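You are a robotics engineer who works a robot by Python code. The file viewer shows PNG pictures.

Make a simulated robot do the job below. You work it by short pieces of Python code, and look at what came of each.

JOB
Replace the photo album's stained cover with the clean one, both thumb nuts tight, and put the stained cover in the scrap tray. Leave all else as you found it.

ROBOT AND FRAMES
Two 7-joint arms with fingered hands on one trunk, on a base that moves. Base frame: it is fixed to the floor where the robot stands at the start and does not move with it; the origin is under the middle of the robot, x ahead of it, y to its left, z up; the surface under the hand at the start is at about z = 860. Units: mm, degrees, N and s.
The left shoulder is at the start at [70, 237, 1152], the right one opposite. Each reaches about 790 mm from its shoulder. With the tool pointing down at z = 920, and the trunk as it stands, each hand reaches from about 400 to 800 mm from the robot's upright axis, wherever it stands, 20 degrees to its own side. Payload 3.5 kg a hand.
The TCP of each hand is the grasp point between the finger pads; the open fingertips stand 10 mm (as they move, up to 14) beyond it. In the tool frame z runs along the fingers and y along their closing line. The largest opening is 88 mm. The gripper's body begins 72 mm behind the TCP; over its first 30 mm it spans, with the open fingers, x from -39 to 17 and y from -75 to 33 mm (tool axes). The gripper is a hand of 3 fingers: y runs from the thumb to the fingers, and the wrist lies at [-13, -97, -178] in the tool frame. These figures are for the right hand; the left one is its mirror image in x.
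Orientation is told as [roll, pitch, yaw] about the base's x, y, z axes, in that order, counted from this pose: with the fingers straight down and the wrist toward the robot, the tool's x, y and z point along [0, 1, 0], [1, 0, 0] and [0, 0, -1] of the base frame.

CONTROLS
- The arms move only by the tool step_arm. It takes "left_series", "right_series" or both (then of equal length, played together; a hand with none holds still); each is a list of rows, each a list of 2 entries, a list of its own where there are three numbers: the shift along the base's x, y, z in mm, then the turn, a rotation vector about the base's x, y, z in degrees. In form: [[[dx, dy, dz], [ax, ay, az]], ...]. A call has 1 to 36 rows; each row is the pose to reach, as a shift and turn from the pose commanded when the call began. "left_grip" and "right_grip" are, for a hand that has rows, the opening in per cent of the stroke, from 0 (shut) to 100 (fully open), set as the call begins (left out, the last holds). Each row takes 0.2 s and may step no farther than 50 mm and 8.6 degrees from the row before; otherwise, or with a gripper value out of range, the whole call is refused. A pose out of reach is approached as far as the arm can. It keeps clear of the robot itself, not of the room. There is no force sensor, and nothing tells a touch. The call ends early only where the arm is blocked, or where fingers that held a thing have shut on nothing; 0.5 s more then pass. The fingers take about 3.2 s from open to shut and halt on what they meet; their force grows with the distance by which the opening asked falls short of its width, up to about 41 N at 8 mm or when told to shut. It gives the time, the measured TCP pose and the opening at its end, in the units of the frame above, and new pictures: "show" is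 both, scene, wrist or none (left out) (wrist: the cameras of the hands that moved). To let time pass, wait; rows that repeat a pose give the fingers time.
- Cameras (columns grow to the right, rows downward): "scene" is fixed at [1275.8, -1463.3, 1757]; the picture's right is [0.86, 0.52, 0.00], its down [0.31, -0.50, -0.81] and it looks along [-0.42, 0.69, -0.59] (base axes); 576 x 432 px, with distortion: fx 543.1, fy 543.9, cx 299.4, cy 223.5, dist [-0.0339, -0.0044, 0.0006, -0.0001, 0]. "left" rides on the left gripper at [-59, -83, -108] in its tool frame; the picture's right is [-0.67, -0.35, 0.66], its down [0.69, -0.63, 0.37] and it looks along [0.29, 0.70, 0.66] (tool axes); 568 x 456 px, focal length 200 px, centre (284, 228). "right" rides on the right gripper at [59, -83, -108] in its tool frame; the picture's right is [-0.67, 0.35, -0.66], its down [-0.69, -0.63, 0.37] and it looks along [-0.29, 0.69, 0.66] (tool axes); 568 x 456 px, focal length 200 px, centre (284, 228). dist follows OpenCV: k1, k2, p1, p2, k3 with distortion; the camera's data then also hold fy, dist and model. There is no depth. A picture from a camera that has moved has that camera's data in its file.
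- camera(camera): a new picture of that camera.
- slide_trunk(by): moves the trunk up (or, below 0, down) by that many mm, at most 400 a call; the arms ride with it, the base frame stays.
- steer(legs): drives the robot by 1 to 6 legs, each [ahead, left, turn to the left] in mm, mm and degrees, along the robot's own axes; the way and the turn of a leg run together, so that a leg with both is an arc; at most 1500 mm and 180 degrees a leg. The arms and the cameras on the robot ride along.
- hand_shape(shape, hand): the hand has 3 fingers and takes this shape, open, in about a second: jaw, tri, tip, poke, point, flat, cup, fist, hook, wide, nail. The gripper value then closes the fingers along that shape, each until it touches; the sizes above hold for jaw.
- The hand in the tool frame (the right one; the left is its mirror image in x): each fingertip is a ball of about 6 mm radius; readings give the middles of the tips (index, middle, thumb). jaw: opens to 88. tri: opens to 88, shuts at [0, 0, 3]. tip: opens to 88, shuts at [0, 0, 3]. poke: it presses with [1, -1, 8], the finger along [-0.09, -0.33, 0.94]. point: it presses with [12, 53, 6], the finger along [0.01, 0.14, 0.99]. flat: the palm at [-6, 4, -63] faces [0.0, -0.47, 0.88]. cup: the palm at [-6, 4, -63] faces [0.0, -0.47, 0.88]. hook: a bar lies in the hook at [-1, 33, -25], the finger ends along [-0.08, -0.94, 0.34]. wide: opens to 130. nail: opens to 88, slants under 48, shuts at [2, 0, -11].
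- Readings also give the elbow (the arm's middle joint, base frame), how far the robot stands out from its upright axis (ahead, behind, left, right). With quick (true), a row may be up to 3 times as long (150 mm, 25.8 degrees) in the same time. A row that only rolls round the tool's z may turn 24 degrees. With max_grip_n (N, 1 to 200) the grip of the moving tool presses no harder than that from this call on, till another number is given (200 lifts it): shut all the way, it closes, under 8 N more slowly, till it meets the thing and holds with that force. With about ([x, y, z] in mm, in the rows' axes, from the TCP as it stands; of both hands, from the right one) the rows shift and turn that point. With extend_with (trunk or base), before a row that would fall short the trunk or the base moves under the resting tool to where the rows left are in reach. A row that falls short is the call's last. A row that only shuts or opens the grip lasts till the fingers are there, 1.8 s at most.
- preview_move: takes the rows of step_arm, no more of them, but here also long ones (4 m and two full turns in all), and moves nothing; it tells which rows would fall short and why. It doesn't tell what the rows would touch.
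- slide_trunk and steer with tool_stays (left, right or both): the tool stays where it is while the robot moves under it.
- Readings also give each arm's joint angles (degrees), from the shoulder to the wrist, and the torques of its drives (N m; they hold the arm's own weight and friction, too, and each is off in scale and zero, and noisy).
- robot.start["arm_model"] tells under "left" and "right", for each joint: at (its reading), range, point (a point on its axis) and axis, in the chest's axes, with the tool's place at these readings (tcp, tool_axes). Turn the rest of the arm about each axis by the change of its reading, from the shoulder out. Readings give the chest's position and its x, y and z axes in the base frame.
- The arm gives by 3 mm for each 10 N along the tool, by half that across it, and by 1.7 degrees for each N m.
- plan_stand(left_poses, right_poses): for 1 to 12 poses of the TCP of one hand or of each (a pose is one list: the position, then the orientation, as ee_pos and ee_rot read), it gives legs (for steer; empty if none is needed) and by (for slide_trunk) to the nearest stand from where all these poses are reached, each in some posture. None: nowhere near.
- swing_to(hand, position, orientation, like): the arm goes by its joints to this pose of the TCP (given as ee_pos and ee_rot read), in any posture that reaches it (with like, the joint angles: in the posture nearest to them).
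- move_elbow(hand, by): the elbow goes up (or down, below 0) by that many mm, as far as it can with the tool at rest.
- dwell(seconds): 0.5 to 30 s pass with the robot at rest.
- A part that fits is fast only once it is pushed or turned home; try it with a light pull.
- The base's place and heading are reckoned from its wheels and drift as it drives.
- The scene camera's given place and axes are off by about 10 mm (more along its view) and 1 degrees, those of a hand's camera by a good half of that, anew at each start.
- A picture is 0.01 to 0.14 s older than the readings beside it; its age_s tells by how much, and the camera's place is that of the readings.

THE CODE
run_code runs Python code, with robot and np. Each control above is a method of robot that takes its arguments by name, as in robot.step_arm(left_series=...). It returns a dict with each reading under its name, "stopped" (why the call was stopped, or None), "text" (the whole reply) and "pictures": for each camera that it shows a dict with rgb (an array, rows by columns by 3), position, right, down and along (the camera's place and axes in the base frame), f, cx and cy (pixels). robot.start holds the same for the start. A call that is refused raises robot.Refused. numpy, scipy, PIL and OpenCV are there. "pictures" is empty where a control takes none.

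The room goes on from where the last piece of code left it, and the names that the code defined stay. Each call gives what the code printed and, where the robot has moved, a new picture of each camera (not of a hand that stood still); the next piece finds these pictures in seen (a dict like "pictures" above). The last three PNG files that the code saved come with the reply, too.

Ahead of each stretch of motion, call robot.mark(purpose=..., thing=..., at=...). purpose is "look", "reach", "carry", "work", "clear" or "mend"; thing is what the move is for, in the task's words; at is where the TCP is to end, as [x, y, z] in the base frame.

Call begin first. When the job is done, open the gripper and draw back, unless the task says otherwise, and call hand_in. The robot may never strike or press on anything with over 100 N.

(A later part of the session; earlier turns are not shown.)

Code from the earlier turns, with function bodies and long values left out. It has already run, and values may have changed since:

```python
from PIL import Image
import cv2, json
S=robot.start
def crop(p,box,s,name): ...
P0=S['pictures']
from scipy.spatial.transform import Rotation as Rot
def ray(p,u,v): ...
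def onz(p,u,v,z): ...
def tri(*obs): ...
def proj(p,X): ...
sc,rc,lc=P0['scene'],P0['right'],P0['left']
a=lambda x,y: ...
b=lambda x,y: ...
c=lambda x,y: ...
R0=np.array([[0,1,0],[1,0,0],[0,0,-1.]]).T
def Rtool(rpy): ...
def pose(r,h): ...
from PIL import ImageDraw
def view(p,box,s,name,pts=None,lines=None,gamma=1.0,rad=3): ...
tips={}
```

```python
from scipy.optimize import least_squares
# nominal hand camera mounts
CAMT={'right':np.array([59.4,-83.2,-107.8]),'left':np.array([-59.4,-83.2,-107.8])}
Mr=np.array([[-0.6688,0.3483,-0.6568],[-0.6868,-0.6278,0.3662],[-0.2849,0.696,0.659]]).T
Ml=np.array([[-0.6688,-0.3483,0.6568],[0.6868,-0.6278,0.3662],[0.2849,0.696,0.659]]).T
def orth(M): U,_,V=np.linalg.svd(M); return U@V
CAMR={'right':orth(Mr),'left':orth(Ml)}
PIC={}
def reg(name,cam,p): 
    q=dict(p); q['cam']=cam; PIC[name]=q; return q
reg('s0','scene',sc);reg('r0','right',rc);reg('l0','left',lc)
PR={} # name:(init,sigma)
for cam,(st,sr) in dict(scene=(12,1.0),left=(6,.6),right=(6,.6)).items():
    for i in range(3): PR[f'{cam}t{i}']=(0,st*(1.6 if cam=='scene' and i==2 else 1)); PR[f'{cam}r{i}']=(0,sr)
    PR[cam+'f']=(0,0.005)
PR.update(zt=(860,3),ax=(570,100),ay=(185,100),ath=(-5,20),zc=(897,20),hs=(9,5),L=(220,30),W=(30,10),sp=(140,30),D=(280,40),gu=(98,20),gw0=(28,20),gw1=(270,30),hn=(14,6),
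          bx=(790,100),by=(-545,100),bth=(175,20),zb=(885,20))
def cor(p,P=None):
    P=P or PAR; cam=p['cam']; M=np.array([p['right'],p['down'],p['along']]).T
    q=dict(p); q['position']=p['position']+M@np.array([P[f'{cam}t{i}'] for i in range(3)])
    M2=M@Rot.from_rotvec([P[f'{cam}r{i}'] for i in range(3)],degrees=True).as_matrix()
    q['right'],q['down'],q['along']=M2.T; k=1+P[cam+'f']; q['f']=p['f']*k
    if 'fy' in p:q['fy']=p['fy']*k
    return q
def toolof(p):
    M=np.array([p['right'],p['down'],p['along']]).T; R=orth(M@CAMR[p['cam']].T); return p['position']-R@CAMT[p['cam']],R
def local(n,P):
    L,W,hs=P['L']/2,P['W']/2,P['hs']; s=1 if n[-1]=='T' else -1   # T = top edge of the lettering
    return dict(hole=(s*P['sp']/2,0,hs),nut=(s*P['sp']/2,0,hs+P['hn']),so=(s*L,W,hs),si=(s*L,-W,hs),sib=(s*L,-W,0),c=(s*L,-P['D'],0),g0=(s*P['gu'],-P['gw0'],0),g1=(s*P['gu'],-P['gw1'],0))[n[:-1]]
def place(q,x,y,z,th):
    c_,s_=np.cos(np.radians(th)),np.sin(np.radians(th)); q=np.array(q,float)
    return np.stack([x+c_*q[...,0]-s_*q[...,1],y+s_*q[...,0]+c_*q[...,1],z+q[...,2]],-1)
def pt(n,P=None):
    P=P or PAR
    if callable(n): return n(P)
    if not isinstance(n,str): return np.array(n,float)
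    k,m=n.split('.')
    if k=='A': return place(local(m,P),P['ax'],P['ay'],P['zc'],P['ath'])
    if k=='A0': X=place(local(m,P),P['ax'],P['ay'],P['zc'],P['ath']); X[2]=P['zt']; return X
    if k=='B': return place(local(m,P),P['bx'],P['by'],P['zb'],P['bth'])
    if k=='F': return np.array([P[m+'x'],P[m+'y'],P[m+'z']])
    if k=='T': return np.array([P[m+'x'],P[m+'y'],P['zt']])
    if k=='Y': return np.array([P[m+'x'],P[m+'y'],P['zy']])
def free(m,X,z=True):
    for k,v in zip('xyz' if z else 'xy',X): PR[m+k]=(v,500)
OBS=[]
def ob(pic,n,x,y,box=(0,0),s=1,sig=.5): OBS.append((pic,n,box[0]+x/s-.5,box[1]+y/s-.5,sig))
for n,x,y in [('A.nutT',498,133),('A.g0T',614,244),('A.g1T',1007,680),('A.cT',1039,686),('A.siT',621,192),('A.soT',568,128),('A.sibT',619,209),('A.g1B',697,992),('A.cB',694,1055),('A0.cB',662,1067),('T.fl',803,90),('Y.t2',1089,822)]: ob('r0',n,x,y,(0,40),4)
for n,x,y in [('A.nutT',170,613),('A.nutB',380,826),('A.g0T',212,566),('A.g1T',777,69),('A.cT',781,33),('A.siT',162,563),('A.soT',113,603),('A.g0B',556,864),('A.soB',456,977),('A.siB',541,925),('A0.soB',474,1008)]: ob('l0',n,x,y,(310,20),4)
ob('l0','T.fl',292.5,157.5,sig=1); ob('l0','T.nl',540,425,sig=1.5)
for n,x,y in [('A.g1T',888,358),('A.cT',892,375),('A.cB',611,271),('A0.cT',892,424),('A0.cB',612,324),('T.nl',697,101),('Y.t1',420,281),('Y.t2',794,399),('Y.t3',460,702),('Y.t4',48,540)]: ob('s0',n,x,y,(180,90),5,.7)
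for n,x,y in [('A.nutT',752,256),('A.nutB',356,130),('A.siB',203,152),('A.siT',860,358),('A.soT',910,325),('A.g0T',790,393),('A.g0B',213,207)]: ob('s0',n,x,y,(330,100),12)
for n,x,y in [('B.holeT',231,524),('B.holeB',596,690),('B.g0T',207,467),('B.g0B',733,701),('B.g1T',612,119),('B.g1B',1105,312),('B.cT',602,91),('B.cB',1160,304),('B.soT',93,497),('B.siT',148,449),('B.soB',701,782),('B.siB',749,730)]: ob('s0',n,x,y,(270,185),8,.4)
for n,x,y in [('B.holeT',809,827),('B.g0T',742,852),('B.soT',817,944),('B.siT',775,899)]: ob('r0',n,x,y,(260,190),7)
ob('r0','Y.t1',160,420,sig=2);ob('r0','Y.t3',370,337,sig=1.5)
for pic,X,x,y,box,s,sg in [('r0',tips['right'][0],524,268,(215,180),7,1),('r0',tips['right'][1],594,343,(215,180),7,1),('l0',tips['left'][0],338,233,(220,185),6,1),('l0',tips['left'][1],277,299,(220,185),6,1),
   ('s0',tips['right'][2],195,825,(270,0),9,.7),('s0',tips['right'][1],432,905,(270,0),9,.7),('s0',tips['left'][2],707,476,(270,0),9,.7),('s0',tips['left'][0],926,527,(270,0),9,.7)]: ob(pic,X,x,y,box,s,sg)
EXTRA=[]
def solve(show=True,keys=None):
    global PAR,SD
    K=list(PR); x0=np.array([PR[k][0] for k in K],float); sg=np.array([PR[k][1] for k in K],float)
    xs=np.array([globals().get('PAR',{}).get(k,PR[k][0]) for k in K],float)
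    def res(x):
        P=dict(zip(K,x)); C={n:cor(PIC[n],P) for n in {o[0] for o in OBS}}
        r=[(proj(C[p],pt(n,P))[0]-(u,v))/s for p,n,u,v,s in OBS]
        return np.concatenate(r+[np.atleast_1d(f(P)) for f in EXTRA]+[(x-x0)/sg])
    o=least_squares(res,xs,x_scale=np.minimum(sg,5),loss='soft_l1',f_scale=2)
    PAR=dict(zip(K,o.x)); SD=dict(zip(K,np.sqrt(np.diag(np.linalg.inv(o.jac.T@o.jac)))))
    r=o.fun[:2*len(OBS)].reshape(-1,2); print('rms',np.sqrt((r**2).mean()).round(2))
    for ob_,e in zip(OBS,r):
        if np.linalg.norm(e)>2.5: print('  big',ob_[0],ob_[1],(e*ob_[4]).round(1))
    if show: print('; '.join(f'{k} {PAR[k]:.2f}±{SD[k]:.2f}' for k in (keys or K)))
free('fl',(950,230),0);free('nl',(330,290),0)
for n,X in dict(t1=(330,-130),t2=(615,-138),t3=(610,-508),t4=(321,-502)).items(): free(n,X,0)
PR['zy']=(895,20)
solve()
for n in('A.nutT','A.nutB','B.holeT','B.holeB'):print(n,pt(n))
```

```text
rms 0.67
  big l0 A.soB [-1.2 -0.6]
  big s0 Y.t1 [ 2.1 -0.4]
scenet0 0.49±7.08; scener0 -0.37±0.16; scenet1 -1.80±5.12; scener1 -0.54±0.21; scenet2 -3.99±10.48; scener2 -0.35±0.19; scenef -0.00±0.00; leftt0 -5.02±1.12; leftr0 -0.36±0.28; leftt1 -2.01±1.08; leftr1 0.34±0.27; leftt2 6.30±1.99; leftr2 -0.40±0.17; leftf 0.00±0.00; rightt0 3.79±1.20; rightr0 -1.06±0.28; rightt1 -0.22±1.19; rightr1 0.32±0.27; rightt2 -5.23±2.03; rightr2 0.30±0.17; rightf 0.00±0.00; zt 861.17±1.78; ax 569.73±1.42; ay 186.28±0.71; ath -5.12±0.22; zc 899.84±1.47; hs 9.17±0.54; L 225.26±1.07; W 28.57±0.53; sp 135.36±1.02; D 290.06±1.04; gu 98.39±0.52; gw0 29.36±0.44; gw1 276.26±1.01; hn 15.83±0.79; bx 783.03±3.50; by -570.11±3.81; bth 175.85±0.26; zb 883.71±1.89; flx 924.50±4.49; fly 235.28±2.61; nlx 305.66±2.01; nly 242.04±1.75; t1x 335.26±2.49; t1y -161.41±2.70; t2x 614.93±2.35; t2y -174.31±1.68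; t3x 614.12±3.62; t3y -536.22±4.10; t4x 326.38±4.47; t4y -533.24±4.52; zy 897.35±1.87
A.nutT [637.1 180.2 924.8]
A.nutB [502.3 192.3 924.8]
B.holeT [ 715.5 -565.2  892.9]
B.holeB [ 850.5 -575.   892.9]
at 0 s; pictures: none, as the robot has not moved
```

```python
AM=S['arm_model']
def fk(h,q,allp=False):
    m=AM[h]; R=np.eye(3);t=np.zeros(3);pts=[];axs=[]
    for i in range(7):
        ax=np.array(m['axis'][i]);ax/=np.linalg.norm(ax);p=np.array(m['point'][i])
        pts.append(R@p+t);axs.append(R@ax)
        Ri=Rot.from_rotvec(ax*np.radians(q[i]-m['at'][i])).as_matrix()
        t=R@(p-Ri@p)+t;R=R@Ri
    T=R@np.array(m['tcp'])+t;RR=R@np.array(m['tool_axes']).T
    return (T,RR,np.array(pts),np.array(axs)) if allp else (T,RR)
last=S
def prev(h,poses):
    t,R=pose(last,h); rows=[]
    for p in poses:
        rv=Rot.from_matrix(Rtool(p[3:])@R.T).as_rotvec(degrees=True)
        rows.append([list(np.array(p[:3])-t),list(rv)])
    r=robot.preview_move(**{h+'_series':rows}); return r
for h in('left','right'):
  for n in ('A.nutB','A.nutT'):
    X=pt(n)
    for sg in(1,-1):
        ys=[sg*y for y in range(0,181,15)]
        r=prev(h,[[X[0],X[1],960,0,0,0]]+[[X[0],X[1],923,0,0,y] for y in ys])
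        print(h,n,sg,r['text'][:900],'\n')
```

```text
left A.nutB 1 left hand would fall short: row 9, 10, 11, 12, 13, 14 (row 9: joint 3, 7 at its end (1 is at the shoulder); short by 2.0 mm and 8.0 degrees; another posture of the arm reaches the last pose; with extend_with the robot looks for a place from which the rows are in reach)
left fingertips at the last pose, as now bent (base frame): [[453.0, 197.0, 923.0], [452.0, 183.0, 922.0], [552.0, 192.0, 924.0]] 

left A.nutB -1 left hand would fall short: row 13, 14 (row 13: joint 5 at its end (1 is at the shoulder); short by 1.0 mm and 11.0 degrees; another posture of the arm reaches the last pose; with extend_with the robot looks for a place from which the rows are in reach)
left fingertips at the last pose, as now bent (base frame): [[453.0, 197.0, 923.0], [452.0, 183.0, 922.0], [552.0, 192.0, 924.0]] 

left A.nutT 1 left hand would fall short: row 9, 10, 11, 12, 13, 14 (row 9: the arm is stretched; short by 1.0 mm and 5.0 degrees; no clear posture reaches the last pose from here; it does with the base 100.0 mm ahead and 0.0 to the left and the trunk moved by -150.0; with extend_with the robot looks for a place from which the rows are in reach)
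left fingertips at the last pose, as now bent (base frame): [[587.0, 185.0, 923.0], [586.0, 171.0, 922.0], [686.0, 180.0, 924.0]] 

left A.nutT -1 left hand would fall short: row 9, 10, 11, 12, 13, 14 (row 9: the arm is stretched; short by 2.0 mm and 7.0 degrees; no clear posture reaches the last pose from here; it does with the base 100.0 mm ahead and 0.0 to the left and the trunk moved by -150.0; with extend_with the robot looks for a place from which the rows are in reach)
left fingertips at the last pose, as now bent (base frame): [[587.0, 185.0, 923.0], [586.0, 171.0, 922.0], [686.0, 180.0, 924.0]] 

right A.nutB 1 right hand would fall short: row 7, 8, 9, 10, 11, 12, 13, 14 (row 7: joint 7 at its end (1 is at the shoulder); short by 0.0 mm and 13.0 degrees; no clear posture reaches the last pose from here; it does with the base 71.0 mm ahead and 71.0 to the left and the trunk moved by -150.0; with extend_with the robot looks for a place from which the rows are in reach)
right fingertips at the last pose, as now bent (base frame): [[453.0, 186.0, 923.0], [452.0, 200.0, 922.0], [552.0, 191.0, 923.0]] 

right A.nutB -1 right hand would fall short: row 3, 4, 5, 6, 7, 8, 9, 10, 11, 12, 13, 14 (row 3: the arm would meet the robot's body; short by 0.0 mm and 4.0 degrees; no clear posture reaches the last pose from here; it does with the base 71.0 mm ahead and 71.0 to the left and the trunk moved by -150.0; with extend_with the robot looks for a place from which the rows are in reach)
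right fingertips at the last pose, as now bent (base frame): [[453.0, 186.0, 923.0], [452.0, 200.0, 922.0], [552.0, 191.0, 923.0]] 

right A.nutT 1 right hand would fall short: row 1, 2, 3, 4, 5, 6, 7, 8, 9, 10, 11, 12, 13, 14 (row 1: the arm is stretched; short by 33.0 mm and 0.0 degrees; no clear posture reaches the last pose from here; it does with the base 141.0 mm ahead and 141.0 to the left and the trunk moved by -150.0; with extend_with the robot looks for a place from which the rows are in reach)
right fingertips at the last pose, as now bent (base frame): [[588.0, 174.0, 923.0], [586.0, 188.0, 922.0], [687.0, 179.0, 923.0]] 

right A.nutT -1 right hand would fall short: row 1, 2, 3, 4, 5, 6, 7, 8, 9, 10, 11, 12, 13, 14 (row 1: the arm is stretched; short by 33.0 mm and 0.0 degrees; no clear posture reaches the last pose from here; it does with the base 141.0 mm ahead and 141.0 to the left and the trunk moved by -150.0; with extend_with the robot looks for a place from which the rows are in reach)
right fingertips at the last pose, as now bent (base frame): [[588.0, 174.0, 923.0], [586.0, 188.0, 922.0], [687.0, 179.0, 923.0]]
at 0 s; pictures: scene
```

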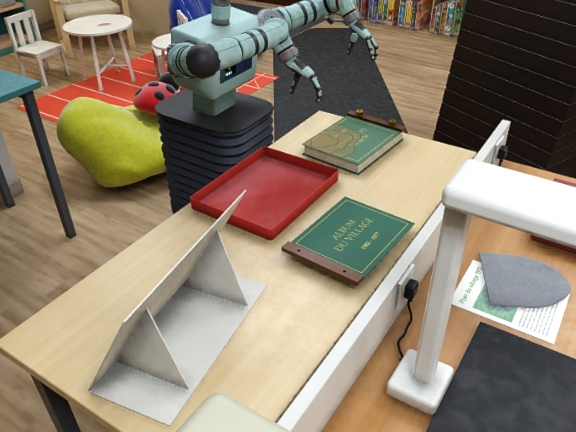

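```python
for x in range(700,960,20):
    r=prev('right',[[x,-237,890,0,0,0]]); print(x,r['text'].split('\n')[0][:260])
crop(sc,(140,0,320,230),5,'a.png')
for z in(950,1000,1050):
    print(z,[onz(cor(PIC['s0']),u,v,z) for u,v in[(157,107),(207,130),(272,107),(240,121)]])
print([onz(cor(PIC['s0']),u,v,861) for u,v in[(319,110),(0,341),(190,205),(477,152),(277,425)]])
```

```text
700 every row is in reach
720 every row is in reach
740 every row is in reach
760 right hand would fall short: row 1 (row 1: joint 7 at its end (1 is at the shoulder); short by 17.0 mm and 0.0 degrees; the last pose is in reach with the trunk moved by -100.0 mm; with extend_with the robot looks for a place from which the rows are in reach)
780 right hand would fall short: row 1 (row 1: joint 7 at its end (1 is at the shoulder); short by 35.0 mm and 0.0 degrees; the last pose is in reach with the trunk moved by -150.0 mm; with extend_with the robot looks for a place from which the rows are in reach)
800 right hand would fall short: row 1 (row 1: joint 7 at its end (1 is at the shoulder); short by 58.0 mm and 0.0 degrees; the last pose is in reach with the trunk moved by -100.0 mm; with extend_with the robot looks for a place from which the rows are in reach)
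820 right hand would fall short: row 1 (row 1: joint 7 at its end (1 is at the shoulder); short by 82.0 mm and 0.0 degrees; the last pose is in reach with the trunk moved by -150.0 mm; with extend_with the robot looks for a place from which the rows are in reach)
840 right hand would fall short: row 1 (row 1: joint 7 at its end (1 is at the shoulder); short by 100.0 mm and 0.0 degrees; the last pose is in reach with the trunk moved by -200.0 mm; with extend_with the robot looks for a place from which the rows are in reach)
860 right hand would fall short: row 1 (row 1: joint 7 at its end (1 is at the shoulder); short by 125.0 mm and 0.0 degrees; no clear posture reaches the last pose from here; it does with the base 100.0 mm ahead and 0.0 to the left and the trunk moved by -150.0; w
880 right hand would fall short: row 1 (row 1: joint 7 at its end (1 is at the shoulder); short by 145.0 mm and 0.0 degrees; no clear posture reaches the last pose from here; it does with the base 100.0 mm ahead and 0.0 to the left and the trunk moved by -150.0; w
900 right hand would fall short: row 1 (row 1: joint 7 at its end (1 is at the shoulder); short by 166.0 mm and 0.0 degrees; no clear posture reaches the last pose from here; it does with the base 200.0 mm ahead and 0.0 to the left; with extend_with the robot look
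920 right hand would fall short: row 1 (row 1: joint 7 at its end (1 is at the shoulder); short by 187.0 mm and 0.0 degrees; no clear posture reaches the last pose from here; it does with the base 200.0 mm ahead and 0.0 to the left and the trunk moved by -150.0; w
940 right hand would fall short: row 1 (row 1: joint 7 at its end (1 is at the shoulder); short by 206.0 mm and 0.0 degrees; no clear posture reaches the last pose from here; it does with the base 200.0 mm ahead and 0.0 to the left and the trunk moved by -150.0; w
950 [array([ -99.9, -208.6,  950. ]), array([ 168.5, -255.2,  950. ]), array([249.8,   4.8, 950. ]), array([ 220.8, -144.9,  950. ])]
1000 [array([ -15. , -286.1, 1000. ]), array([ 236.9, -329.8, 1000. ]), array([ 313.2,  -85.8, 1000. ]), array([ 285.9, -226.3, 1000. ])]
1050 [array([  70. , -363.5, 1050. ]), array([ 305.3, -404.4, 1050. ]), array([ 376.5, -176.4, 1050. ]), array([ 351.1, -307.7, 1050. ])]
[array([308.3, 239.4, 861. ]), array([  306.8, -1140. ,   861. ]), array([ 314.7, -522.7,  861. ]), array([933.5, 235.1, 861. ]), array([ 931.8, -988.7,  861. ])]
at 0 s; pictures: scene, a.png
```

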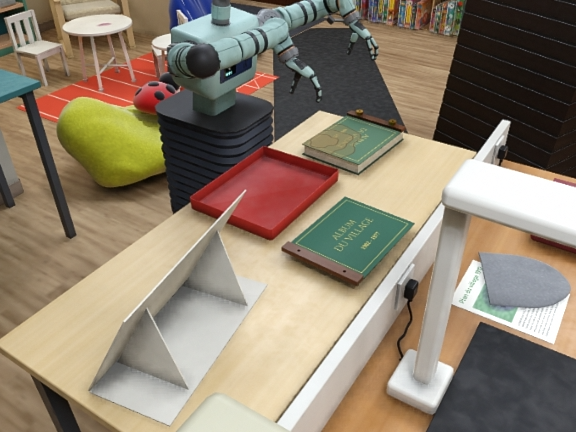

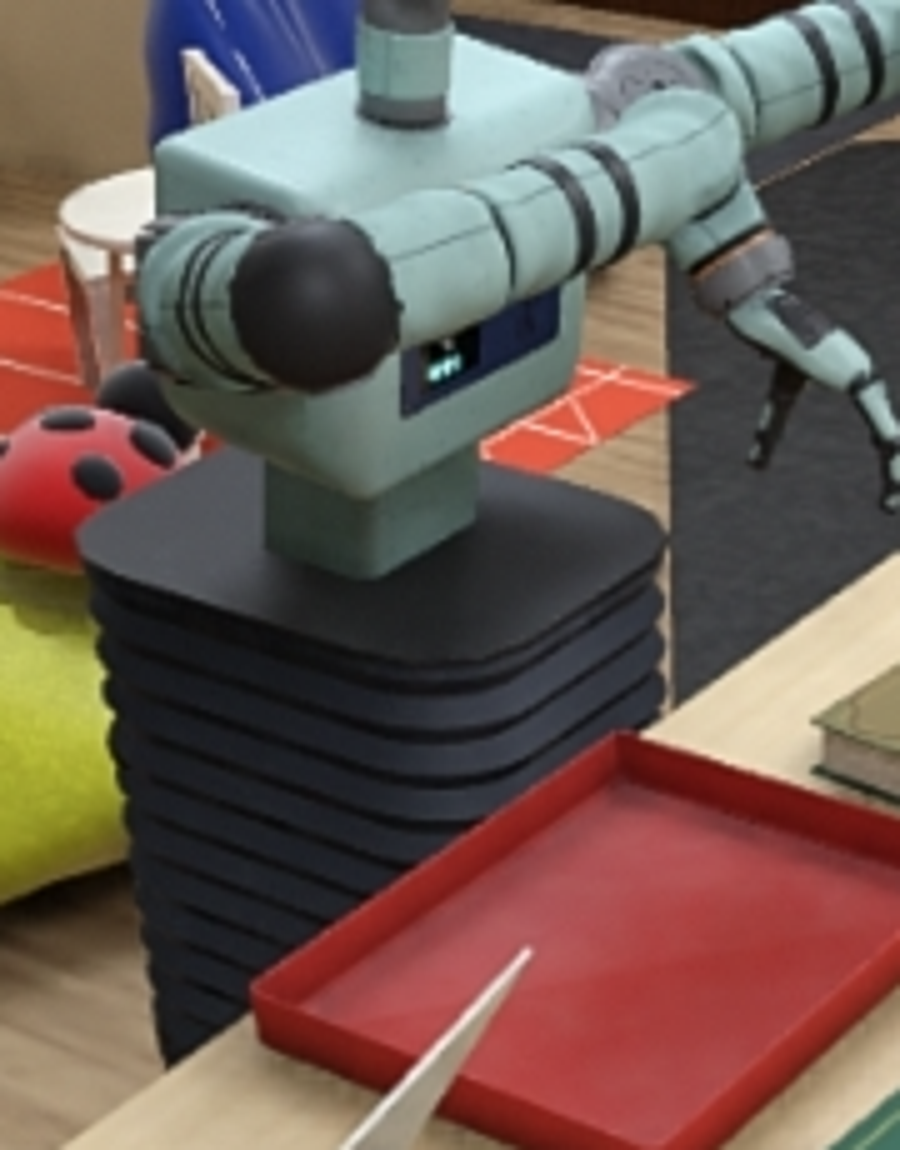

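```python
Cs=cor(PIC['s0']);Cr=cor(PIC['r0']);Cl=cor(PIC['l0'])
print('stand base',[onz(Cs,u,v,862) for u,v in[(266,283),(171,424),(89,390),(186,283),(247,305),(188,388)]])
for z in(1000,1030,1060,1090): print(z,onz(Cs,246,190,z),onz(Cs,123,322,z))
for z in(900,930,960,1000): print('partition',z,onz(Cs,503,121,z),onz(Cs,440,203,z),onz(Cs,277,425,z))
for z in(860,880,900,920): print('column',z,[onz(Cs,u,v,z) for u,v in[(160,115),(215,132),(238,132),(270,113),(268,102),(163,101)]])
crop(rc,(360,300,490,456),6,'a.png')
def chest(r): return np.array(r['chest position']),np.array(r['chest axes']).T
def ik(h,T,R,q0,ch,it=60,k=0.0):
    cp,cR=ch; Tc=cR.T@(T-cp);Rc=cR.T@R; q=np.array(q0,float); rg=np.array(AM[h]['range'])
    for i in range(it):
        t,RR,pts,axs=fk(h,q,True)
        e=np.r_[Tc-t,200*Rot.from_matrix(Rc@RR.T).as_rotvec()]
        if np.linalg.norm(e)<.1 and i>6: break
        J=np.r_[np.cross(axs,t-pts).T,200*axs.T]
        Ji=J.T@np.linalg.inv(J@J.T+25*np.eye(6))
        u=(q-rg.mean(1))/(np.diff(rg)[:,0]/2)
        dq=Ji@e+((np.eye(7)-np.linalg.pinv(J)@J)@(-0.08*u**7) if i<8 else 0)
        dq*=min(1,.25/np.abs(dq).max().clip(1e-9))
        q=np.clip(q+np.degrees(dq),rg[:,0]+3,rg[:,1]-3)
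    return q,np.linalg.norm(e),cp+cR@pts[3]
ch0=chest(S)
for bx_,by_ in[(0,0),(60,0),(60,-60),(60,60)]:
  ch=(ch0[0]+[bx_,by_,0],ch0[1])
  for n in('A.nutB','A.nutT'):
    X=pt(n); q0,e,_=ik('left',X,Rtool([0,0,0]),S['left_joint angles'],ch); out=[]
    for sg in(-1,1):
        q=q0
        for y in range(0,270,10):
            q,e,el=ik('left',X,Rtool([0,0,sg*y]),q,ch)
            if e>1:break
        out.append(sg*(y-10))
    print(bx_,by_,n,out)
for nm,kw in dict(
  R1=dict(right_poses=[[570,186,908,0,0,85],[570,186,970,0,0,85],[472,-220,875,0,0,88],[472,-220,960,0,0,88]]),
  R2=dict(right_poses=[[783,-570,892,0,0,-94],[783,-570,950,0,0,-94]]),
  ).items(): print(nm,robot.plan_stand(**kw)['text'])
for dx,dy in[(60,0),(60,-100),(60,-200),(80,-200),(60,-300)]:
    print(dx,dy,prev('right',[[600,-300,1000,0,0,-50],[783-dx,-570-dy,892,0,0,-94]])['text'].split('\n')[0])
    print(dx,dy,prev('right',[[570-dx,186-dy,908,0,0,85]])['text'].split('\n')[0])
```

```text
stand base [array([ 694.6, -681.2,  862. ]), array([  763.3, -1092.4,   862. ]), array([  573.3, -1122.6,   862. ]), array([ 529.4, -783.8,  862. ]), array([ 699.7, -765.9,  862. ]), array([  736.7, -1014. ,   862. ])]
1000 [ 541.  -540.4 1000. ] [  614.9 -1034.6  1000. ]
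1030 [ 570.  -576.8 1030. ] [  641.  -1051.6  1030. ]
1060 [ 599.  -613.3 1060. ] [  667.1 -1068.5  1060. ]
1090 [ 628.1 -649.8 1090. ] [  693.2 -1085.5  1090. ]
partition 900 [959.6 438.8 900. ] [ 948.2 -185.2  900. ] [  946.8 -1009.4   900. ]
partition 930 [970.6 372.4 930. ] [ 959.7 -229.8  930. ] [  958.3 -1025.3   930. ]
partition 960 [981.7 306.1 960. ] [ 971.1 -274.4  960. ] [  969.8 -1041.1   960. ]
partition 1000 [ 996.5  217.6 1000. ] [ 986.4 -333.9 1000. ] [  985.2 -1062.3  1000. ]
column 860 [array([-191., -117.,  860.]), array([  80.5, -118.1,  860. ]), array([151.7, -74.5, 860. ]), array([160.1, 118.4, 860. ]), array([ 95.3, 199. , 860. ]), array([-272.8,  -14. ,  860. ])]
column 880 [array([-158.4, -147. ,  880. ]), array([ 107.1, -148. ,  880. ]), array([ 176.6, -105.4,  880. ]), array([184.9,  83.2, 880. ]), array([121.5, 162.1, 880. ]), array([-238.4,  -46.2,  880. ])]
column 900 [array([-125.8, -176.9,  900. ]), array([ 133.7, -177.9,  900. ]), array([ 201.6, -136.2,  900. ]), array([209.7,  48.1, 900. ]), array([147.8, 125.1, 900. ]), array([-203.9,  -78.4,  900. ])]
column 920 [array([ -93.2, -206.8,  920. ]), array([ 160.2, -207.8,  920. ]), array([ 226.6, -167.1,  920. ]), array([234.5,  12.9, 920. ]), array([174. ,  88.2, 920. ]), array([-169.5, -110.6,  920. ])]
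0 0 A.nutB [-140, 40]
0 0 A.nutT [-90, 80]
60 0 A.nutB [-150, 30]
60 0 A.nutT [-140, 60]
60 -60 A.nutB [-140, 40]
60 -60 A.nutT [-130, 60]
60 60 A.nutB [-160, 30]
60 60 A.nutT [-130, 50]
R1 legs: [[75.0, 75.0, 0.0]]
by: -100.0
R2 legs: [[150.0, -225.0, 0.0], [0.0, 0.0, 30.0]]
by: 0.0
60 0 right hand would fall short: row 2 (row 2: the arm is stretched; short by 117.0 mm and 17.0 degrees; no clear posture reaches the last pose from here; it does with the base 100.0 mm ahead and 0.0 to the left and the trunk moved by -150.0; with extend_with the robot looks for a place from which the rows are in reach)
60 0 right hand would fall short: row 1 (row 1: joint 7 at its end (1 is at the shoulder); short by 79.0 mm and 20.0 degrees; another posture of the arm reaches the last pose; with extend_with the robot looks for a place from which the rows are in reach)
60 -100 right hand would fall short: row 2 (row 2: the arm is stretched; short by 75.0 mm and 14.0 degrees; the last pose is in reach with the trunk moved by -200.0 mm; with extend_with the robot looks for a place from which the rows are in reach)
60 -100 right hand would fall short: row 1 (row 1: joint 7 at its end (1 is at the shoulder); short by 108.0 mm and 21.0 degrees; no clear posture reaches the last pose from here; it does with the base 100.0 mm ahead and 0.0 to the left; it does with the tool turned by [19.0, -23.0, 0.0] degrees about the base axes; with extend_with the robot looks for a place from which the rows are in reach)
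60 -200 right hand would fall short: row 2 (row 2: the arm is stretched; short by 51.0 mm and 12.0 degrees; the last pose is in reach with the trunk moved by -150.0 mm; with extend_with the robot looks for a place from which the rows are in reach)
60 -200 right hand would fall short: row 1 (row 1: joint 7 at its end (1 is at the shoulder); short by 152.0 mm and 25.0 degrees; no clear posture reaches the last pose from here; it does with the base 141.0 mm ahead and 141.0 to the left; with extend_with the robot looks for a place from which the rows are in reach)
80 -200 right hand would fall short: row 2 (row 2: the arm is stretched; short by 35.0 mm and 9.0 degrees; the last pose is in reach with the trunk moved by -200.0 mm; with extend_with the robot looks for a place from which the rows are in reach)
80 -200 right hand would fall short: row 1 (row 1: joint 7 at its end (1 is at the shoulder); short by 141.0 mm and 23.0 degrees; no clear posture reaches the last pose from here; it does with the base 141.0 mm ahead and 141.0 to the left; with extend_with the robot looks for a place from which the rows are in reach)
60 -300 right hand would fall short: row 2 (row 2: the arm is stretched; short by 49.0 mm and 13.0 degrees; the last pose is in reach with the trunk moved by -150.0 mm; with extend_with the robot looks for a place from which the rows are in reach)
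60 -300 right hand would fall short: row 1 (row 1: the arm would meet the robot's body; short by 218.0 mm and 30.0 degrees; no clear posture reaches the last pose from here; it does with the base 212.0 mm ahead and 212.0 to the left; with extend_with the robot looks for a place from which the rows are in reach)
at 0 s; pictures: scene, a.png
```

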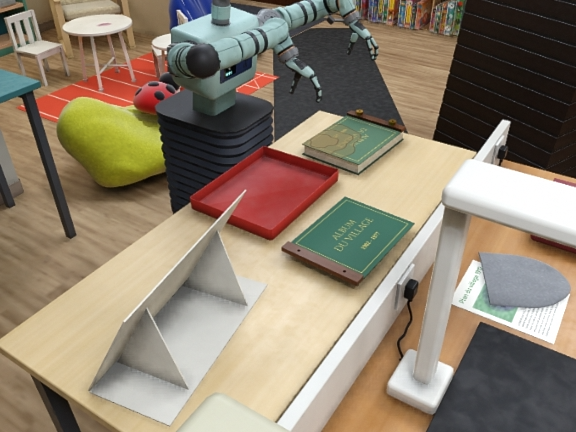

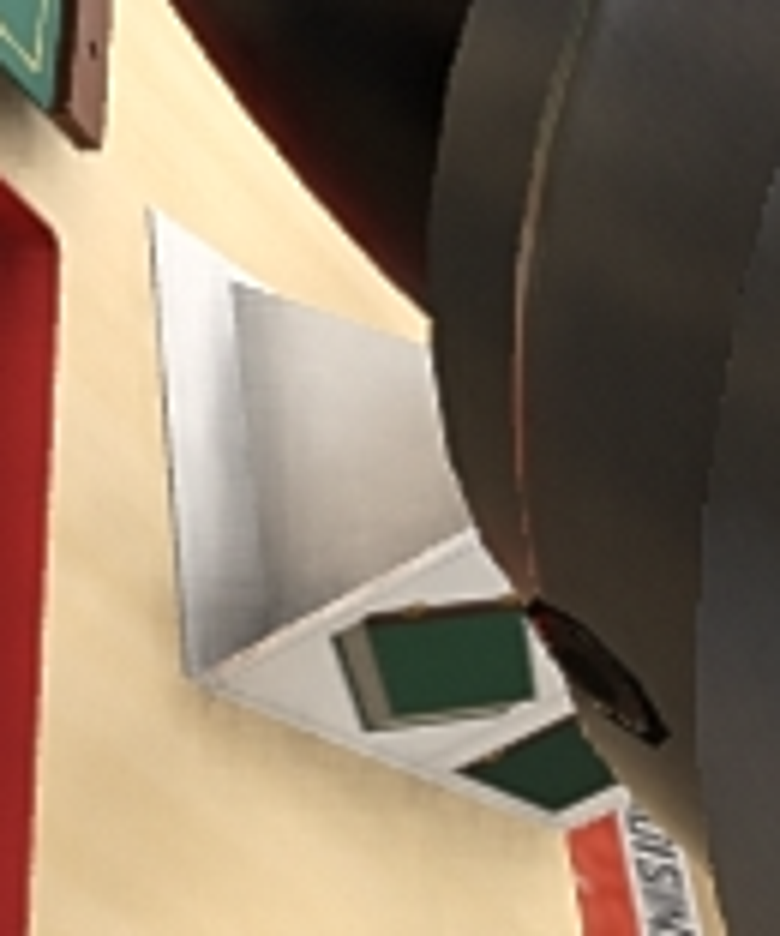

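```python
def swivel(h,q,ch):
    t,RR,pts,axs=fk(h,q,True); P=ch[0]+pts@ch[1].T; s,e,w=P[1],P[3],P[5]
    n=(w-s)/np.linalg.norm(w-s); up=np.array([0,0,1.])-n*n[2]; up/=np.linalg.norm(up); out=np.cross(up,n)*(1 if h=='left' else -1)
    return np.degrees(np.arctan2((e-s)@up,(e-s)@out)),e
def iks(h,T,R,q0,ch,sw):
    Tc=ch[1].T@(np.array(T)-ch[0]);Rc=ch[1].T@R
    def f(q):
        t,RR=fk(h,q); return np.r_[t-Tc,200*Rot.from_matrix(RR@Rc.T).as_rotvec(),.3*(swivel(h,q,ch)[0]-sw)]
    o=least_squares(f,q0,max_nfev=25); return o.x,np.linalg.norm(o.fun[:6]),swivel(h,o.x,ch)[1]
wrap=lambda q:(np.array(q)+180)%360-180
for h in('left','right'): print(h,swivel(h,S[h+'_joint angles'],ch0))
def chest_at(bx_,by_,dz):
    tilt=np.radians(8.2-dz*0.09); hip=np.array([-20.+bx_,by_,902+dz]); R=Rot.from_rotvec([0,tilt,0]).as_matrix()
    p=hip+R@[0,0,250]; p[2]=1149+dz; return p,R
qL=np.array(S['left_joint angles']);qR=np.array(S['right_joint angles'])
qLf=qL.copy();qLf[4:]=[-10,101,-30];qRf=qR.copy();qRf[4:]=[-20,-105,0]
t,R=pose(S,'left');qLf=wrap(iks('left',t,R,qLf,ch0,0)[0]);t,R=pose(S,'right');qRf=wrap(iks('right',t,R,qRf,ch0,10)[0]);print(qLf,qRf)
for nm,q0 in(('cur',qL),('flip',qLf)):
  for n in('A.nutB','A.nutT'):
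    ch=chest_at(65,30,0);print(nm,n)
    q00=iks('left',pt(n),Rtool([0,0,0]),q0,ch,0)[0]
    for sg in(-1,1):
        q=q00
        for y in range(0 if sg==1 else 30,181,30):
            q,e,el=iks('left',pt(n),Rtool([0,0,sg*y]),q,ch,0); print('  ',sg*y,q.round(0),round(e),el.round(0))
```

```text
left (np.float64(-6.343306627184792), array([ 184.5,  514.7, 1193.7]))
right (np.float64(9.429883363227887), array([ 308.1, -401.2, 1257.5]))
[  71.4   93.3  -40.5  127.8 -128.1   93.  -150.5] [  64.9  -34.3   17.1  124.1   39.  -180.    66.9]
cur A.nutB
   -30 [ 62.  73. -59. 132.  73. -71.  70.] 0 [ 308.  513. 1125.]
   -60 [ 60.  74. -56. 122.  97. -58.  17.] 0 [ 302.  518. 1125.]
   -90 [ 65.  70. -60. 110. 127. -67. -26.] 0 [ 324.  502. 1126.]
   -120 [ 72.  63. -65.  98. 146. -88. -50.] 0 [ 358.  471. 1128.]
   -150 [  78.   54.  -69.   89.  158. -112.  -64.] 0 [ 389.  431. 1129.]
   -180 [  82.   47.  -71.   85.  166. -135.  -72.] 0 [ 410.  395. 1129.]
   0 [  70.   66.  -67.  135.   74. -100.  118.] 0 [ 344.  485. 1126.]
   30 [  77.   56.  -73.  130.   96. -131.  165.] 0 [ 383.  440. 1127.]
   60 [  82.   48.  -75.  120.  132. -160.  215.] 0 [ 408.  399. 1128.]
   90 [  86.   44.  -77.  108.  169. -180.  261.] 0 [ 421.  372. 1138.]
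   120 [  86.   42.  -76.   96.  184. -180.  284.] 0 [ 424.  363. 1136.]
   150 [  84.   43.  -73.   88.  218. -203.  328.] 0 [ 421.  371. 1130.]
   180 [  82.   47.  -71.   85.  246. -225.  367.] 0 [ 410.  395. 1129.]
cur A.nutT
   -30 [ 75.  60. -67.  99.  82. -61.  48.] 0 [ 372.  455. 1128.]
   -60 [ 76.  58. -67.  87. 113. -58.  -5.] 0 [ 376.  449. 1128.]
   -90 [ 80.  51. -69.  70. 141. -78. -42.] 0 [ 399.  415. 1129.]
   -120 [  85.   39.  -71.   48.  159. -108.  -63.] 0 [ 427.  353. 1130.]
   -150 [  92.   19.  -70.   12.  170. -147.  -77.] 2 [ 440.  241. 1132.]
   -180 [  93.   15.  -71.   12.  172. -166.  -87.] 11 [ 437.  216. 1134.]
   0 [ 78.  55. -70. 103.  73. -84.  95.] 0 [ 387.  435. 1128.]
   30 [  82.   47.  -72.   98.   83. -110.  134.] 0 [ 411.  394. 1129.]
   60 [  86.   38.  -74.   85.  104. -134.  171.] 0 [ 429.  347. 1130.]
   90 [  89.   30.  -75.   67.  129. -153.  206.] 0 [ 438.  300. 1131.]
   120 [  91.   21.  -75.   44.  155. -170.  238.] 0 [ 440.  254. 1131.]
   150 [  95.   10.  -74.   12.  176. -183.  262.] 4 [ 432.  193. 1133.]
   180 [  96.    4.  100.   11.    8. -178.  272.] 11 [ 437.  216. 1134.]
flip A.nutB
   -30 [  62.   73.  -59.  132. -146.   71. -150.] 0 [ 308.  513. 1125.]
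   -60 [  60.   74.  -56.  122. -114.   58. -194.] 0 [ 302.  518. 1125.]
   -90 [  65.   70.  -60.  110.  -90.   67. -243.] 0 [ 324.  502. 1126.]
   -120 [  72.   63.  -65.   98.  -86.   88. -282.] 0 [ 358.  471. 1128.]
   -150 [  78.   54.  -69.   89.  -95.  112. -317.] 0 [ 389.  431. 1129.]
   -180 [  82.   47.  -71.   85. -114.  135. -353.] 0 [ 410.  395. 1129.]
   0 [  70.   66.  -67.  135. -168.  100. -124.] 0 [ 344.  485. 1126.]
   30 [  77.   56.  -73.  130. -180.  131. -111.] 0 [ 383.  440. 1127.]
   60 [  82.   48.  -75.  120. -189.  160. -106.] 0 [ 408.  399. 1128.]
   90 [  86.   44.  -77.  108. -191.  180.  -99.] 0 [ 421.  372. 1138.]
   120 [  86.   42.  -76.   96. -176.  180.  -76.] 0 [ 424.  363. 1136.]
   150 [  84.   43.  -73.   88. -142.  157.  -32.] 0 [ 421.  371. 1130.]
   180 [  82.   47.  -71.   85. -114.  135.    7.] 0 [ 410.  395. 1129.]
flip A.nutT
   -30 [  75.   59.  -67.   99. -131.   61. -165.] 0 [ 372.  455. 1128.]
   -60 [  76.   58.  -67.   87.  -98.   58. -216.] 0 [ 376.  449. 1128.]
   -90 [  80.   51.  -69.   70.  -83.   78. -266.] 0 [ 399.  415. 1129.]
   -120 [  85.   39.  -71.   48.  -90.  108. -311.] 0 [ 427.  353. 1130.]
   -150 [  92.   19.  -70.   11. -128.  147. -375.] 2 [ 440.  241. 1132.]
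   -180 [  96.    4.  101.   11. -355.  184. -450.] 11 [ 437.  216. 1134.]
   0 [  78.   55.  -70.  103. -155.   84. -133.] 0 [ 387.  435. 1128.]
   30 [  82.   47.  -72.   98. -168.  110. -117.] 0 [ 411.  394. 1129.]
   60 [  86.   38.  -74.   85. -175.  134. -108.] 0 [ 429.  347. 1130.]
   90 [  89.   30.  -75.   67. -180.  153. -103.] 0 [ 438.  300. 1131.]
   120 [  91.   21.  -75.   44. -186.  170. -103.] 0 [ 440.  254. 1131.]
   150 [  95.   10.  -73.   12. -189.  180. -102.] 4 [ 432.  192. 1133.]
   180 [  93.   15.  -71.   12. -158.  165.  -58.] 11 [ 437.  216. 1134.]
at 0 s; pictures: none, as the robot has not moved
```

```python
qRc=np.array([80,55,-70,100,90,-80,40.])
def ok(h,q,m=4):
    rg=np.array(AM[h]['range']); return bool(np.all(q>rg[:,0]+m)&np.all(q<rg[:,1]-m))
for nm,X,yaw,st in[('album',[570,186,908],85,(70,30,-100)),('album',[570,186,908],85,(70,80,0)),('album',[570,186,908],85,(70,80,-100)),('tray',[472,-220,875],88,(70,30,-100)),('tray',[472,-220,875],88,(70,80,0)),('pick',[783,-570,892],-94,(80,-200,-170))]:
  for pn,q0 in(('flip',qR),('cur',qRc)):
    print(nm,st,pn)
    for sw in(-30,0,30,60,90):
        q=iks('right',X,Rtool([0,0,yaw/2]),q0,chest_at(*st),sw)[0]
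        q,e,el=iks('right',X,Rtool([0,0,yaw]),q,chest_at(*st),sw); print('  ',sw,q.round(0),round(e),el.round(0),ok('right',q))
```

```text
album (70, 30, -100) flip
   -30 [  93.   15.  -47.   79. -131.   90. -217.] 0 [ 477. -163.  988.] False
   0 [ 108.   25.  -72.   80. -100.   65. -206.] 0 [ 486. -185. 1072.] False
   30 [ 126.   26.  -98.   80.  -64.   43. -210.] 0 [ 469. -169. 1158.] False
   60 [ 143.   19. -124.   79.  -10.   32. -241.] 0 [ 429. -120. 1220.] False
   90 [ 156.    6. -147.   79.   40.   42. -278.] 0 [ 379.  -53. 1242.] False
album (70, 30, -100) cur
   -30 [ 93.  15. -47.  79. 102. -90.  17.] 0 [ 477. -163.  988.] True
   0 [108.  25. -72.  80. 115. -65.   9.] 0 [ 486. -185. 1072.] True
   30 [126.  26. -98.  80. 138. -43.  -8.] 0 [ 469. -169. 1158.] True
   60 [ 143.   19. -124.   79.  186.  -32.  -44.] 0 [ 429. -120. 1220.] False
   90 [ 156.    6. -147.   79.  241.  -42.  -76.] 0 [ 379.  -53. 1242.] False
album (70, 80, 0) flip
   -30 [  74.   17.  -51.   75. -127.   79. -226.] 0 [ 423. -152. 1042.] False
   0 [  89.   25.  -77.   75.  -97.   56. -217.] 0 [ 444. -165. 1122.] False
   30 [ 106.   24. -104.   75.  -59.   36. -223.] 0 [ 444. -140. 1202.] False
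   60 [ 121.   16. -129.   75. -164.  -28.  -67.] 0 [ 424.  -84. 1259.] False
   90 [ 132.    2. -152.   74. -109.  -41.  -95.] 0 [ 389.  -14. 1280.] False
album (70, 80, 0) cur
   -30 [ 74.  17. -51.  75.  98. -79.  -1.] 0 [ 423. -152. 1042.] True
   0 [ 89.  25. -77.  75. 113. -56.  -7.] 0 [ 444. -165. 1122.] True
   30 [ 106.   24. -104.   75.  140.  -35.  -25.] 0 [ 444. -140. 1202.] True
   60 [ 121.   16. -129.   75.    3.   28.   99.] 0 [ 424.  -84. 1259.] True
   90 [ 132.    2. -152.   74.   50.   41.   64.] 0 [ 389.  -14. 1280.] False
album (70, 80, -100) flip
   -30 [  89.   23.  -45.   88. -130.   93. -218.] 0 [ 477. -159.  978.] False
   0 [ 106.   34.  -71.   89. -100.   66. -207.] 0 [ 485. -184. 1072.] False
   30 [ 126.   35. -100.   89.  -64.   41. -211.] 0 [ 467. -165. 1167.] False
   60 [ 145.   27. -127.   88.   -6.   30. -248.] 0 [ 428. -108. 1237.] False
   90 [ 157.   11. -150.   88.   44.   42. -288.] 0 [ 379.  -29. 1261.] False
album (70, 80, -100) cur
   -30 [ 89.  23. -45.  88. 105. -93.  18.] 0 [ 477. -159.  978.] True
   0 [106.  34. -71.  89. 116. -66.   9.] 0 [ 485. -184. 1072.] True
   30 [ 126.   35. -100.   89.  137.  -41.  -10.] 0 [ 467. -165. 1167.] True
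   60 [ 145.   27. -127.   88.  189.  -29.  -52.] 0 [ 428. -108. 1237.] False
   90 [ 157.   11. -150.   88.  404.   42. -288.] 0 [ 379.  -29. 1261.] False
tray (70, 30, -100) flip
   -30 [  33.   65.    3.  123. -112.  109. -254.] 0 [ 275. -470.  924.] False
   0 [ 220.  127. -205.  120.  -85.   75. -254.] 0 [ 250. -488. 1063.] False
   30 [ -33.  122.   39.  119.  -48.   53. -266.] 0 [ 262. -463. 1168.] False
   60 [ -10.  146.    3.  120.   -2.   46. -302.] 0 [ 286. -380. 1255.] False
   90 [ -13.  172.  -12.  120.   30.   61. -339.] 0 [ 322. -266. 1287.] False
tray (70, 30, -100) cur
   -30 [  33.   65.    3.  123.  139. -109.   -4.] 0 [ 275. -470.  924.] True
   0 [ 427.  101. -413.  125.  145.  -64.  -39.] 0 [ 260. -493. 1105.] False
   30 [ 152.   96. -150.  124.  154.  -49.  -60.] 0 [ 272. -465. 1184.] False
   60 [-10. 146.   3. 120. 201. -46. -98.] 0 [ 286. -380. 1255.] False
   90 [ -13.  172.  -12.  120.  243.  -61. -126.] 0 [ 322. -266. 1287.] False
tray (70, 80, 0) flip
   -30 [  20.   57.   -5.  107. -120.  106. -274.] 0 [ 215. -406.  990.] False
   0 [  31.   80.  -33.  108.  -89.   75. -267.] 0 [ 227. -444. 1097.] False
   30 [  86.   90. -104.  109.  -54.   50. -278.] 0 [ 267. -428. 1209.] False
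   60 [ 123.   73. -158.  107. -164.  -40. -114.] 0 [ 325. -363. 1289.] False
   90 [ 128.   50. -181.  107. -325.   54.    8.] 0 [ 381. -268. 1317.] False
tray (70, 80, 0) cur
   -30 [  20.   57.   -5.  107.  128. -106.  -27.] 0 [ 215. -406.  990.] True
   0 [ 31.  80. -33. 108. 133. -75. -45.] 0 [ 227. -444. 1097.] True
   30 [  86.   90. -104.  109.  152.  -50.  -72.] 0 [ 267. -428. 1209.] True
   60 [ 123.   73. -158.  107. -164.  -40.  246.] 0 [ 325. -363. 1289.] False
   90 [ 128.   50. -181.  107.   35.   54.    8.] 0 [ 381. -268. 1317.] False
pick (80, -200, -170) flip
   -30 [ 104.   45.  -40.   45. -230.  165. -161.] 0 [ 508. -527.  984.] False
   0 [ 114.   51.  -73.   45. -179.  143. -132.] 0 [ 501. -539. 1027.] False
   30 [ 127.   51. -109.   45. -137.  123. -115.] 0 [ 495. -526. 1072.] True
   60 [ 137.   45. -142.   44. -100.  106. -108.] 0 [ 492. -494. 1103.] True
   90 [ 141.   34. -171.   44.  -66.   93. -109.] 0 [ 494. -451. 1114.] False
pick (80, -200, -170) cur
   -30 [ 104.   45.  -40.   45.  101. -165.  169.] 0 [ 508. -527.  984.] False
   0 [ 114.   51.  -73.   45.  114. -143.  160.] 0 [ 501. -539. 1027.] True
   30 [ 127.   51. -109.   45.  128. -123.  150.] 0 [ 495. -526. 1072.] True
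   60 [ 137.   45. -142.   44.  147. -106.  139.] 0 [ 493. -494. 1103.] True
   90 [ 141.   34. -171.   44.  170.  -93.  127.] 0 [ 494. -451. 1114.] False
at 0 s; pictures: none, as the robot has not moved
```

```python
view(rc,(0,390,120,456),9,'a.png',gamma=.5)
for z in(0,80,160,300): print(z,onz(Cr,58,435,z),onz(Cr,40,440,z),onz(Cr,25,425,z))
print([onz(Cs,u,v,0) for u,v in[(435,135),(470,148)]],[onz(Cl,u,v,0) for u,v in[(295,293),(302,422)]])
print(onz(Cs,35,378,830),onz(Cs,55,392,830))
```

```text
0 [ 120.  -210.2    0. ] [  98.6 -176.     0. ] [ 116.2 -109.6    0. ]
80 [ 136.5 -199.2   80. ] [ 116.6 -167.3   80. ] [ 133.  -105.4   80. ]
160 [ 153.  -188.2  160. ] [ 134.5 -158.6  160. ] [ 149.8 -101.1  160. ]
300 [ 181.9 -169.   300. ] [ 165.9 -143.4  300. ] [179.1 -93.6 300. ]
[array([ 279. , 1945.8,    0. ]), array([ 547.4, 1891.2,    0. ])] [array([1051.6,  910.2,    0. ]), array([ 420.5, 1205.3,    0. ])]
[  427.9 -1151.1   830. ] [  492.8 -1151.4   830. ]
at 0 s; pictures: a.png
```

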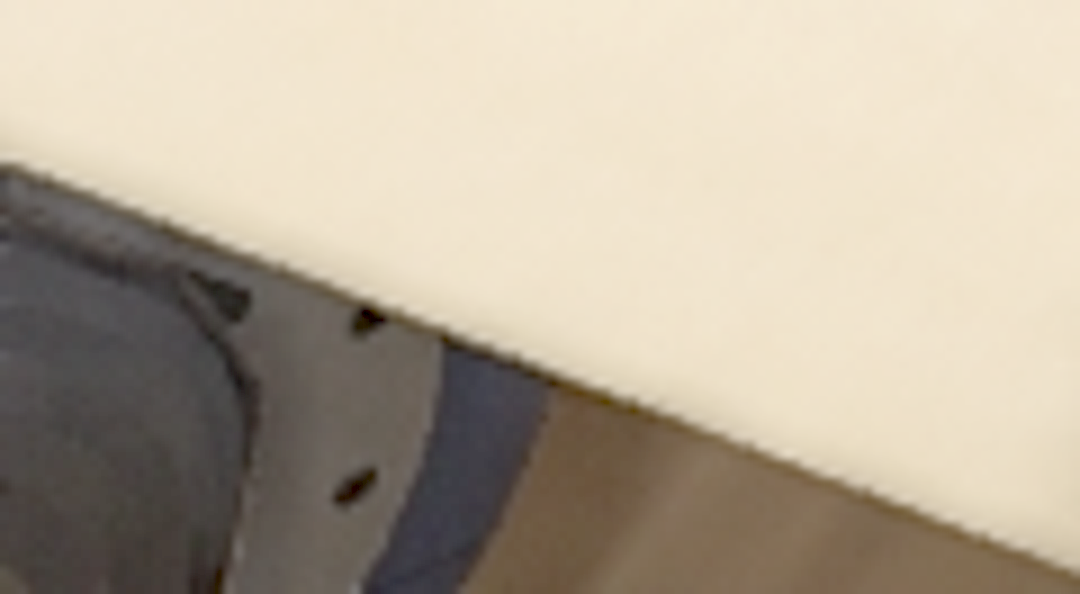

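```python
robot.mark(purpose='reach',thing='near thumb nut',at=[502,192,922])
last=robot.steer(legs=[[65,60,0]])
def st(r,hs=('left','right')):
    print('t',r['time_s'],'stopped',r['stopped'],'base',r['robot x, y, heading'],'chest',r['chest position'])
    for h in hs: print(h,r[h+'_ee_pos'],r[h+'_ee_rot'],'gap',r[h+'_finger_gap'],'q',r[h+'_joint angles'],'el',r[h+'_elbow'],'\n   tips',r[h+'_fingertips'],'tq',r[h+'_joint torques'])
st(last)
```

```text
t 1.7 stopped None base [68.6, 56.2, -0.0] chest [80.7, 60.7, 1148.4]
left [515.6, 342.1, 1093.2] [-0.1, 0.1, 0.1] gap 87.8 q [62.1, 89.0, -27.4, 127.8, 109.5, -101.1, 87.6] el [247.9, 575.1, 1194.0] 
   tips [[-5.0, 49.5, 1.5], [9.4, 49.8, 2.7], [0.1, -50.5, 0.3]] tq [8.41, 6.45, 5.29, -1.42, -0.2, 0.03, -0.02]
right [517.8, -45.4, 1082.9] [0.0, 0.2, 0.0] gap 87.7 q [105.0, 63.1, -70.9, 126.4, -140.2, 105.6, -125.7] el [371.7, -341.3, 1259.8] 
   tips [[4.9, 49.3, 2.4], [-9.6, 49.9, 3.2], [-0.2, -49.9, 1.8]] tq [12.03, 4.02, 4.89, -2.17, -0.46, -0.11, 0.36]
at 2 s; pictures: scene, right, left
```

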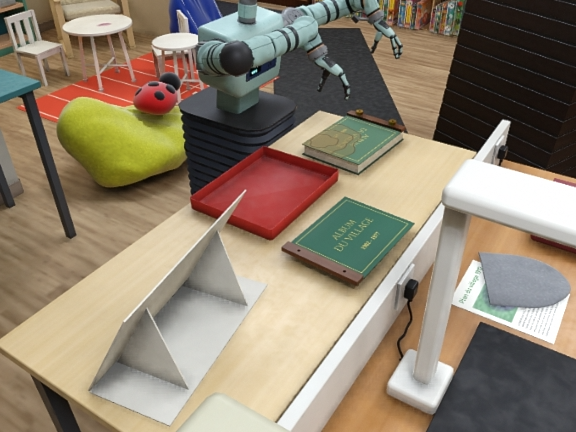

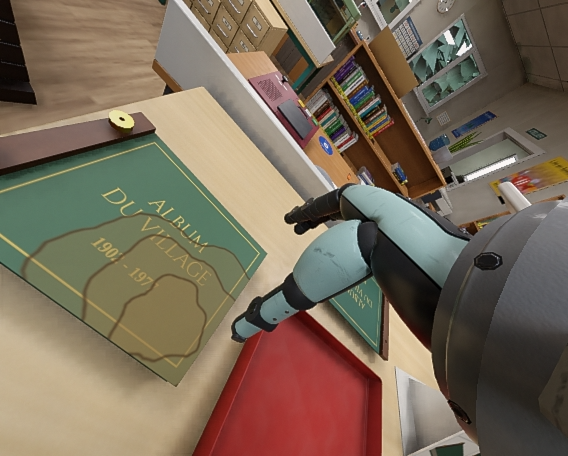

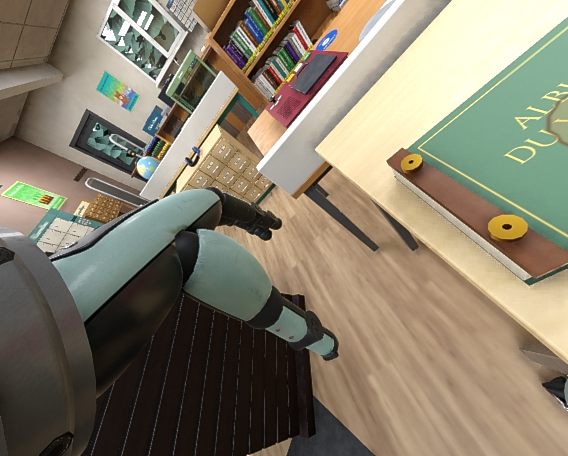

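```python
for cam in seen: reg(cam[0]+'1',cam,seen[cam])
CMD={}
def sync(h): CMD[h]=list(pose(last,h))
sync('left');sync('right')
def rows_for(h,way,ds=30,da=8,ease=True):
    """way: list of (pos,rpy). returns rows relative to commanded pose"""
    t0,Rr=CMD[h]; P=[(t0,Rot.from_matrix(Rr@R0.T).as_euler('xyz',degrees=True))]+[(np.array(p,float),np.array(e,float)) for p,e in way]
    seg=[max(np.linalg.norm(P[i+1][0]-P[i][0])/ds,np.linalg.norm(P[i+1][1]-P[i][1])/da,1e-6) for i in range(len(way))]
    cum=np.r_[0,np.cumsum(seg)]; n=max(1,int(np.ceil(cum[-1]-1e-6)))
    w=np.ones(n)
    if ease and n>1: w=np.r_[.55,np.ones(n-1),.45]
    out=[]
    for s in np.cumsum(w)/w.sum()*cum[-1]:
        out.append((np.array([np.interp(s,cum,[p[0][k] for p in P]) for k in range(3)]),np.array([np.interp(s,cum,[p[1][k] for p in P]) for k in range(3)])))
    return out
def torows(h,poses):
    t0,Rr=CMD[h]; rows=[]; pv=np.zeros(3)
    for p,e in poses:
        rv=Rot.from_matrix(Rtool(e)@Rr.T).as_rotvec(degrees=True); a_=np.linalg.norm(rv)
        if a_>1e-6:
            alt=rv*(a_-360)/a_
            if np.linalg.norm(alt-pv)<np.linalg.norm(rv-pv): rv=alt
        pv=rv; rows.append([[float(v) for v in np.array(p)-t0],[float(v) for v in rv]])
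    return rows
LOG=[]
def run(h,poses,grip=None,quiet=False,**kw):
    global last
    a_={h+'_series':torows(h,poses)}
    if grip is not None:a_[h+'_grip']=grip
    last=robot.step_arm(**a_,**kw); CMD[h]=[np.array(poses[-1][0],float),Rtool(poses[-1][1])]
    LOG.append((h,CMD[h],last))
    if not quiet: st(last,(h,)); print('   cmd',CMD[h][0],'err',np.array(last[h+'_ee_pos'])-CMD[h][0])
    if last['stopped']: print(last['text'])
    return last
def pv(h,poses): return robot.preview_move(**{h+'_series':torows(h,poses)})['text'].split('\n')[0]
ps=rows_for('left',[([507,245,1005],[0,0,-88])])
print(pv('left',ps+[([502,192,960],[0,0,-135])]+[([502,192,923],[0,0,y]) for y in range(-135,61,15)]))
r=run('left',ps,grip=52)
```

```text
every row is in reach
t 5.4 stopped None base [68.4, 55.9, -0.0] chest [80.2, 59.3, 1148.9]
left [505.3, 242.9, 1007.2] [-0.2, -0.1, -88.0] gap 44.9 q [53.0, 61.0, -23.8, 110.4, 133.9, -101.8, -2.9] el [320.3, 520.3, 1072.3] 
   tips [[-6.2, 29.0, 2.1], [8.7, 27.3, 3.3], [0.0, -29.4, 2.1]] tq [10.87, 6.34, 5.31, 0.55, 0.22, 0.31, 0.0]
   cmd [ 507.  245. 1005.] err [-1.7 -2.1  2.2]
at 5 s; pictures: scene, left
```

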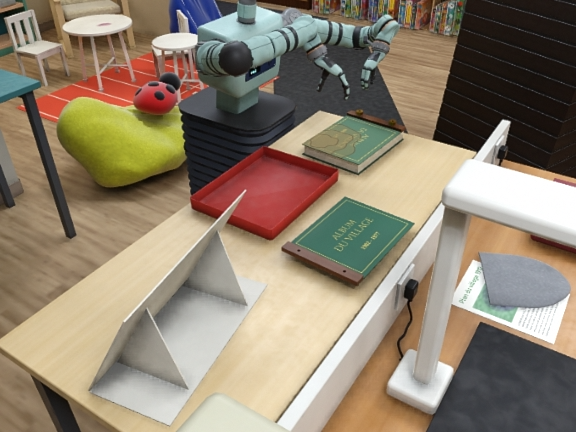

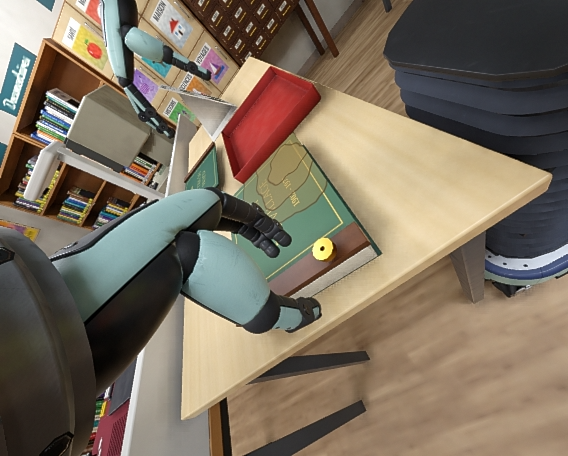

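```python
reg('l2','left',seen['left']);reg('s2','scene',seen['scene'])
print(toolof(PIC['l2'])[0])
for i in range(3):
    r=robot.camera(camera='left'); print(list(r.keys()) if i==0 else '',r['text'][:300]); p=dict(r['pictures']['left'],cam='left'); print(toolof(p)[0])
AN=['A.'+n+s for n in('nut','so','si','sib','c','g0','g1') for s in'TB']
AP=lambda:[pt(n) for n in AN]
view(cor(PIC['l2']),(250,120,400,310),6,'a.png',AP())
view(cor(PIC['l1']),(378,130,568,300),6,'b.png',AP())
view(cor(PIC['r1']),(0,100,290,400),4,'c.png',AP())
```

```text
[ 505.7  243.8 1008.2]
['stopped', 'text', 'taken', 'pictures'] taken
[ 505.7  243.8 1008.2]
 taken
[ 505.7  243.8 1008.2]
 taken
[ 505.7  243.8 1008.2]
at 5 s; pictures: a.png, b.png, c.png
```

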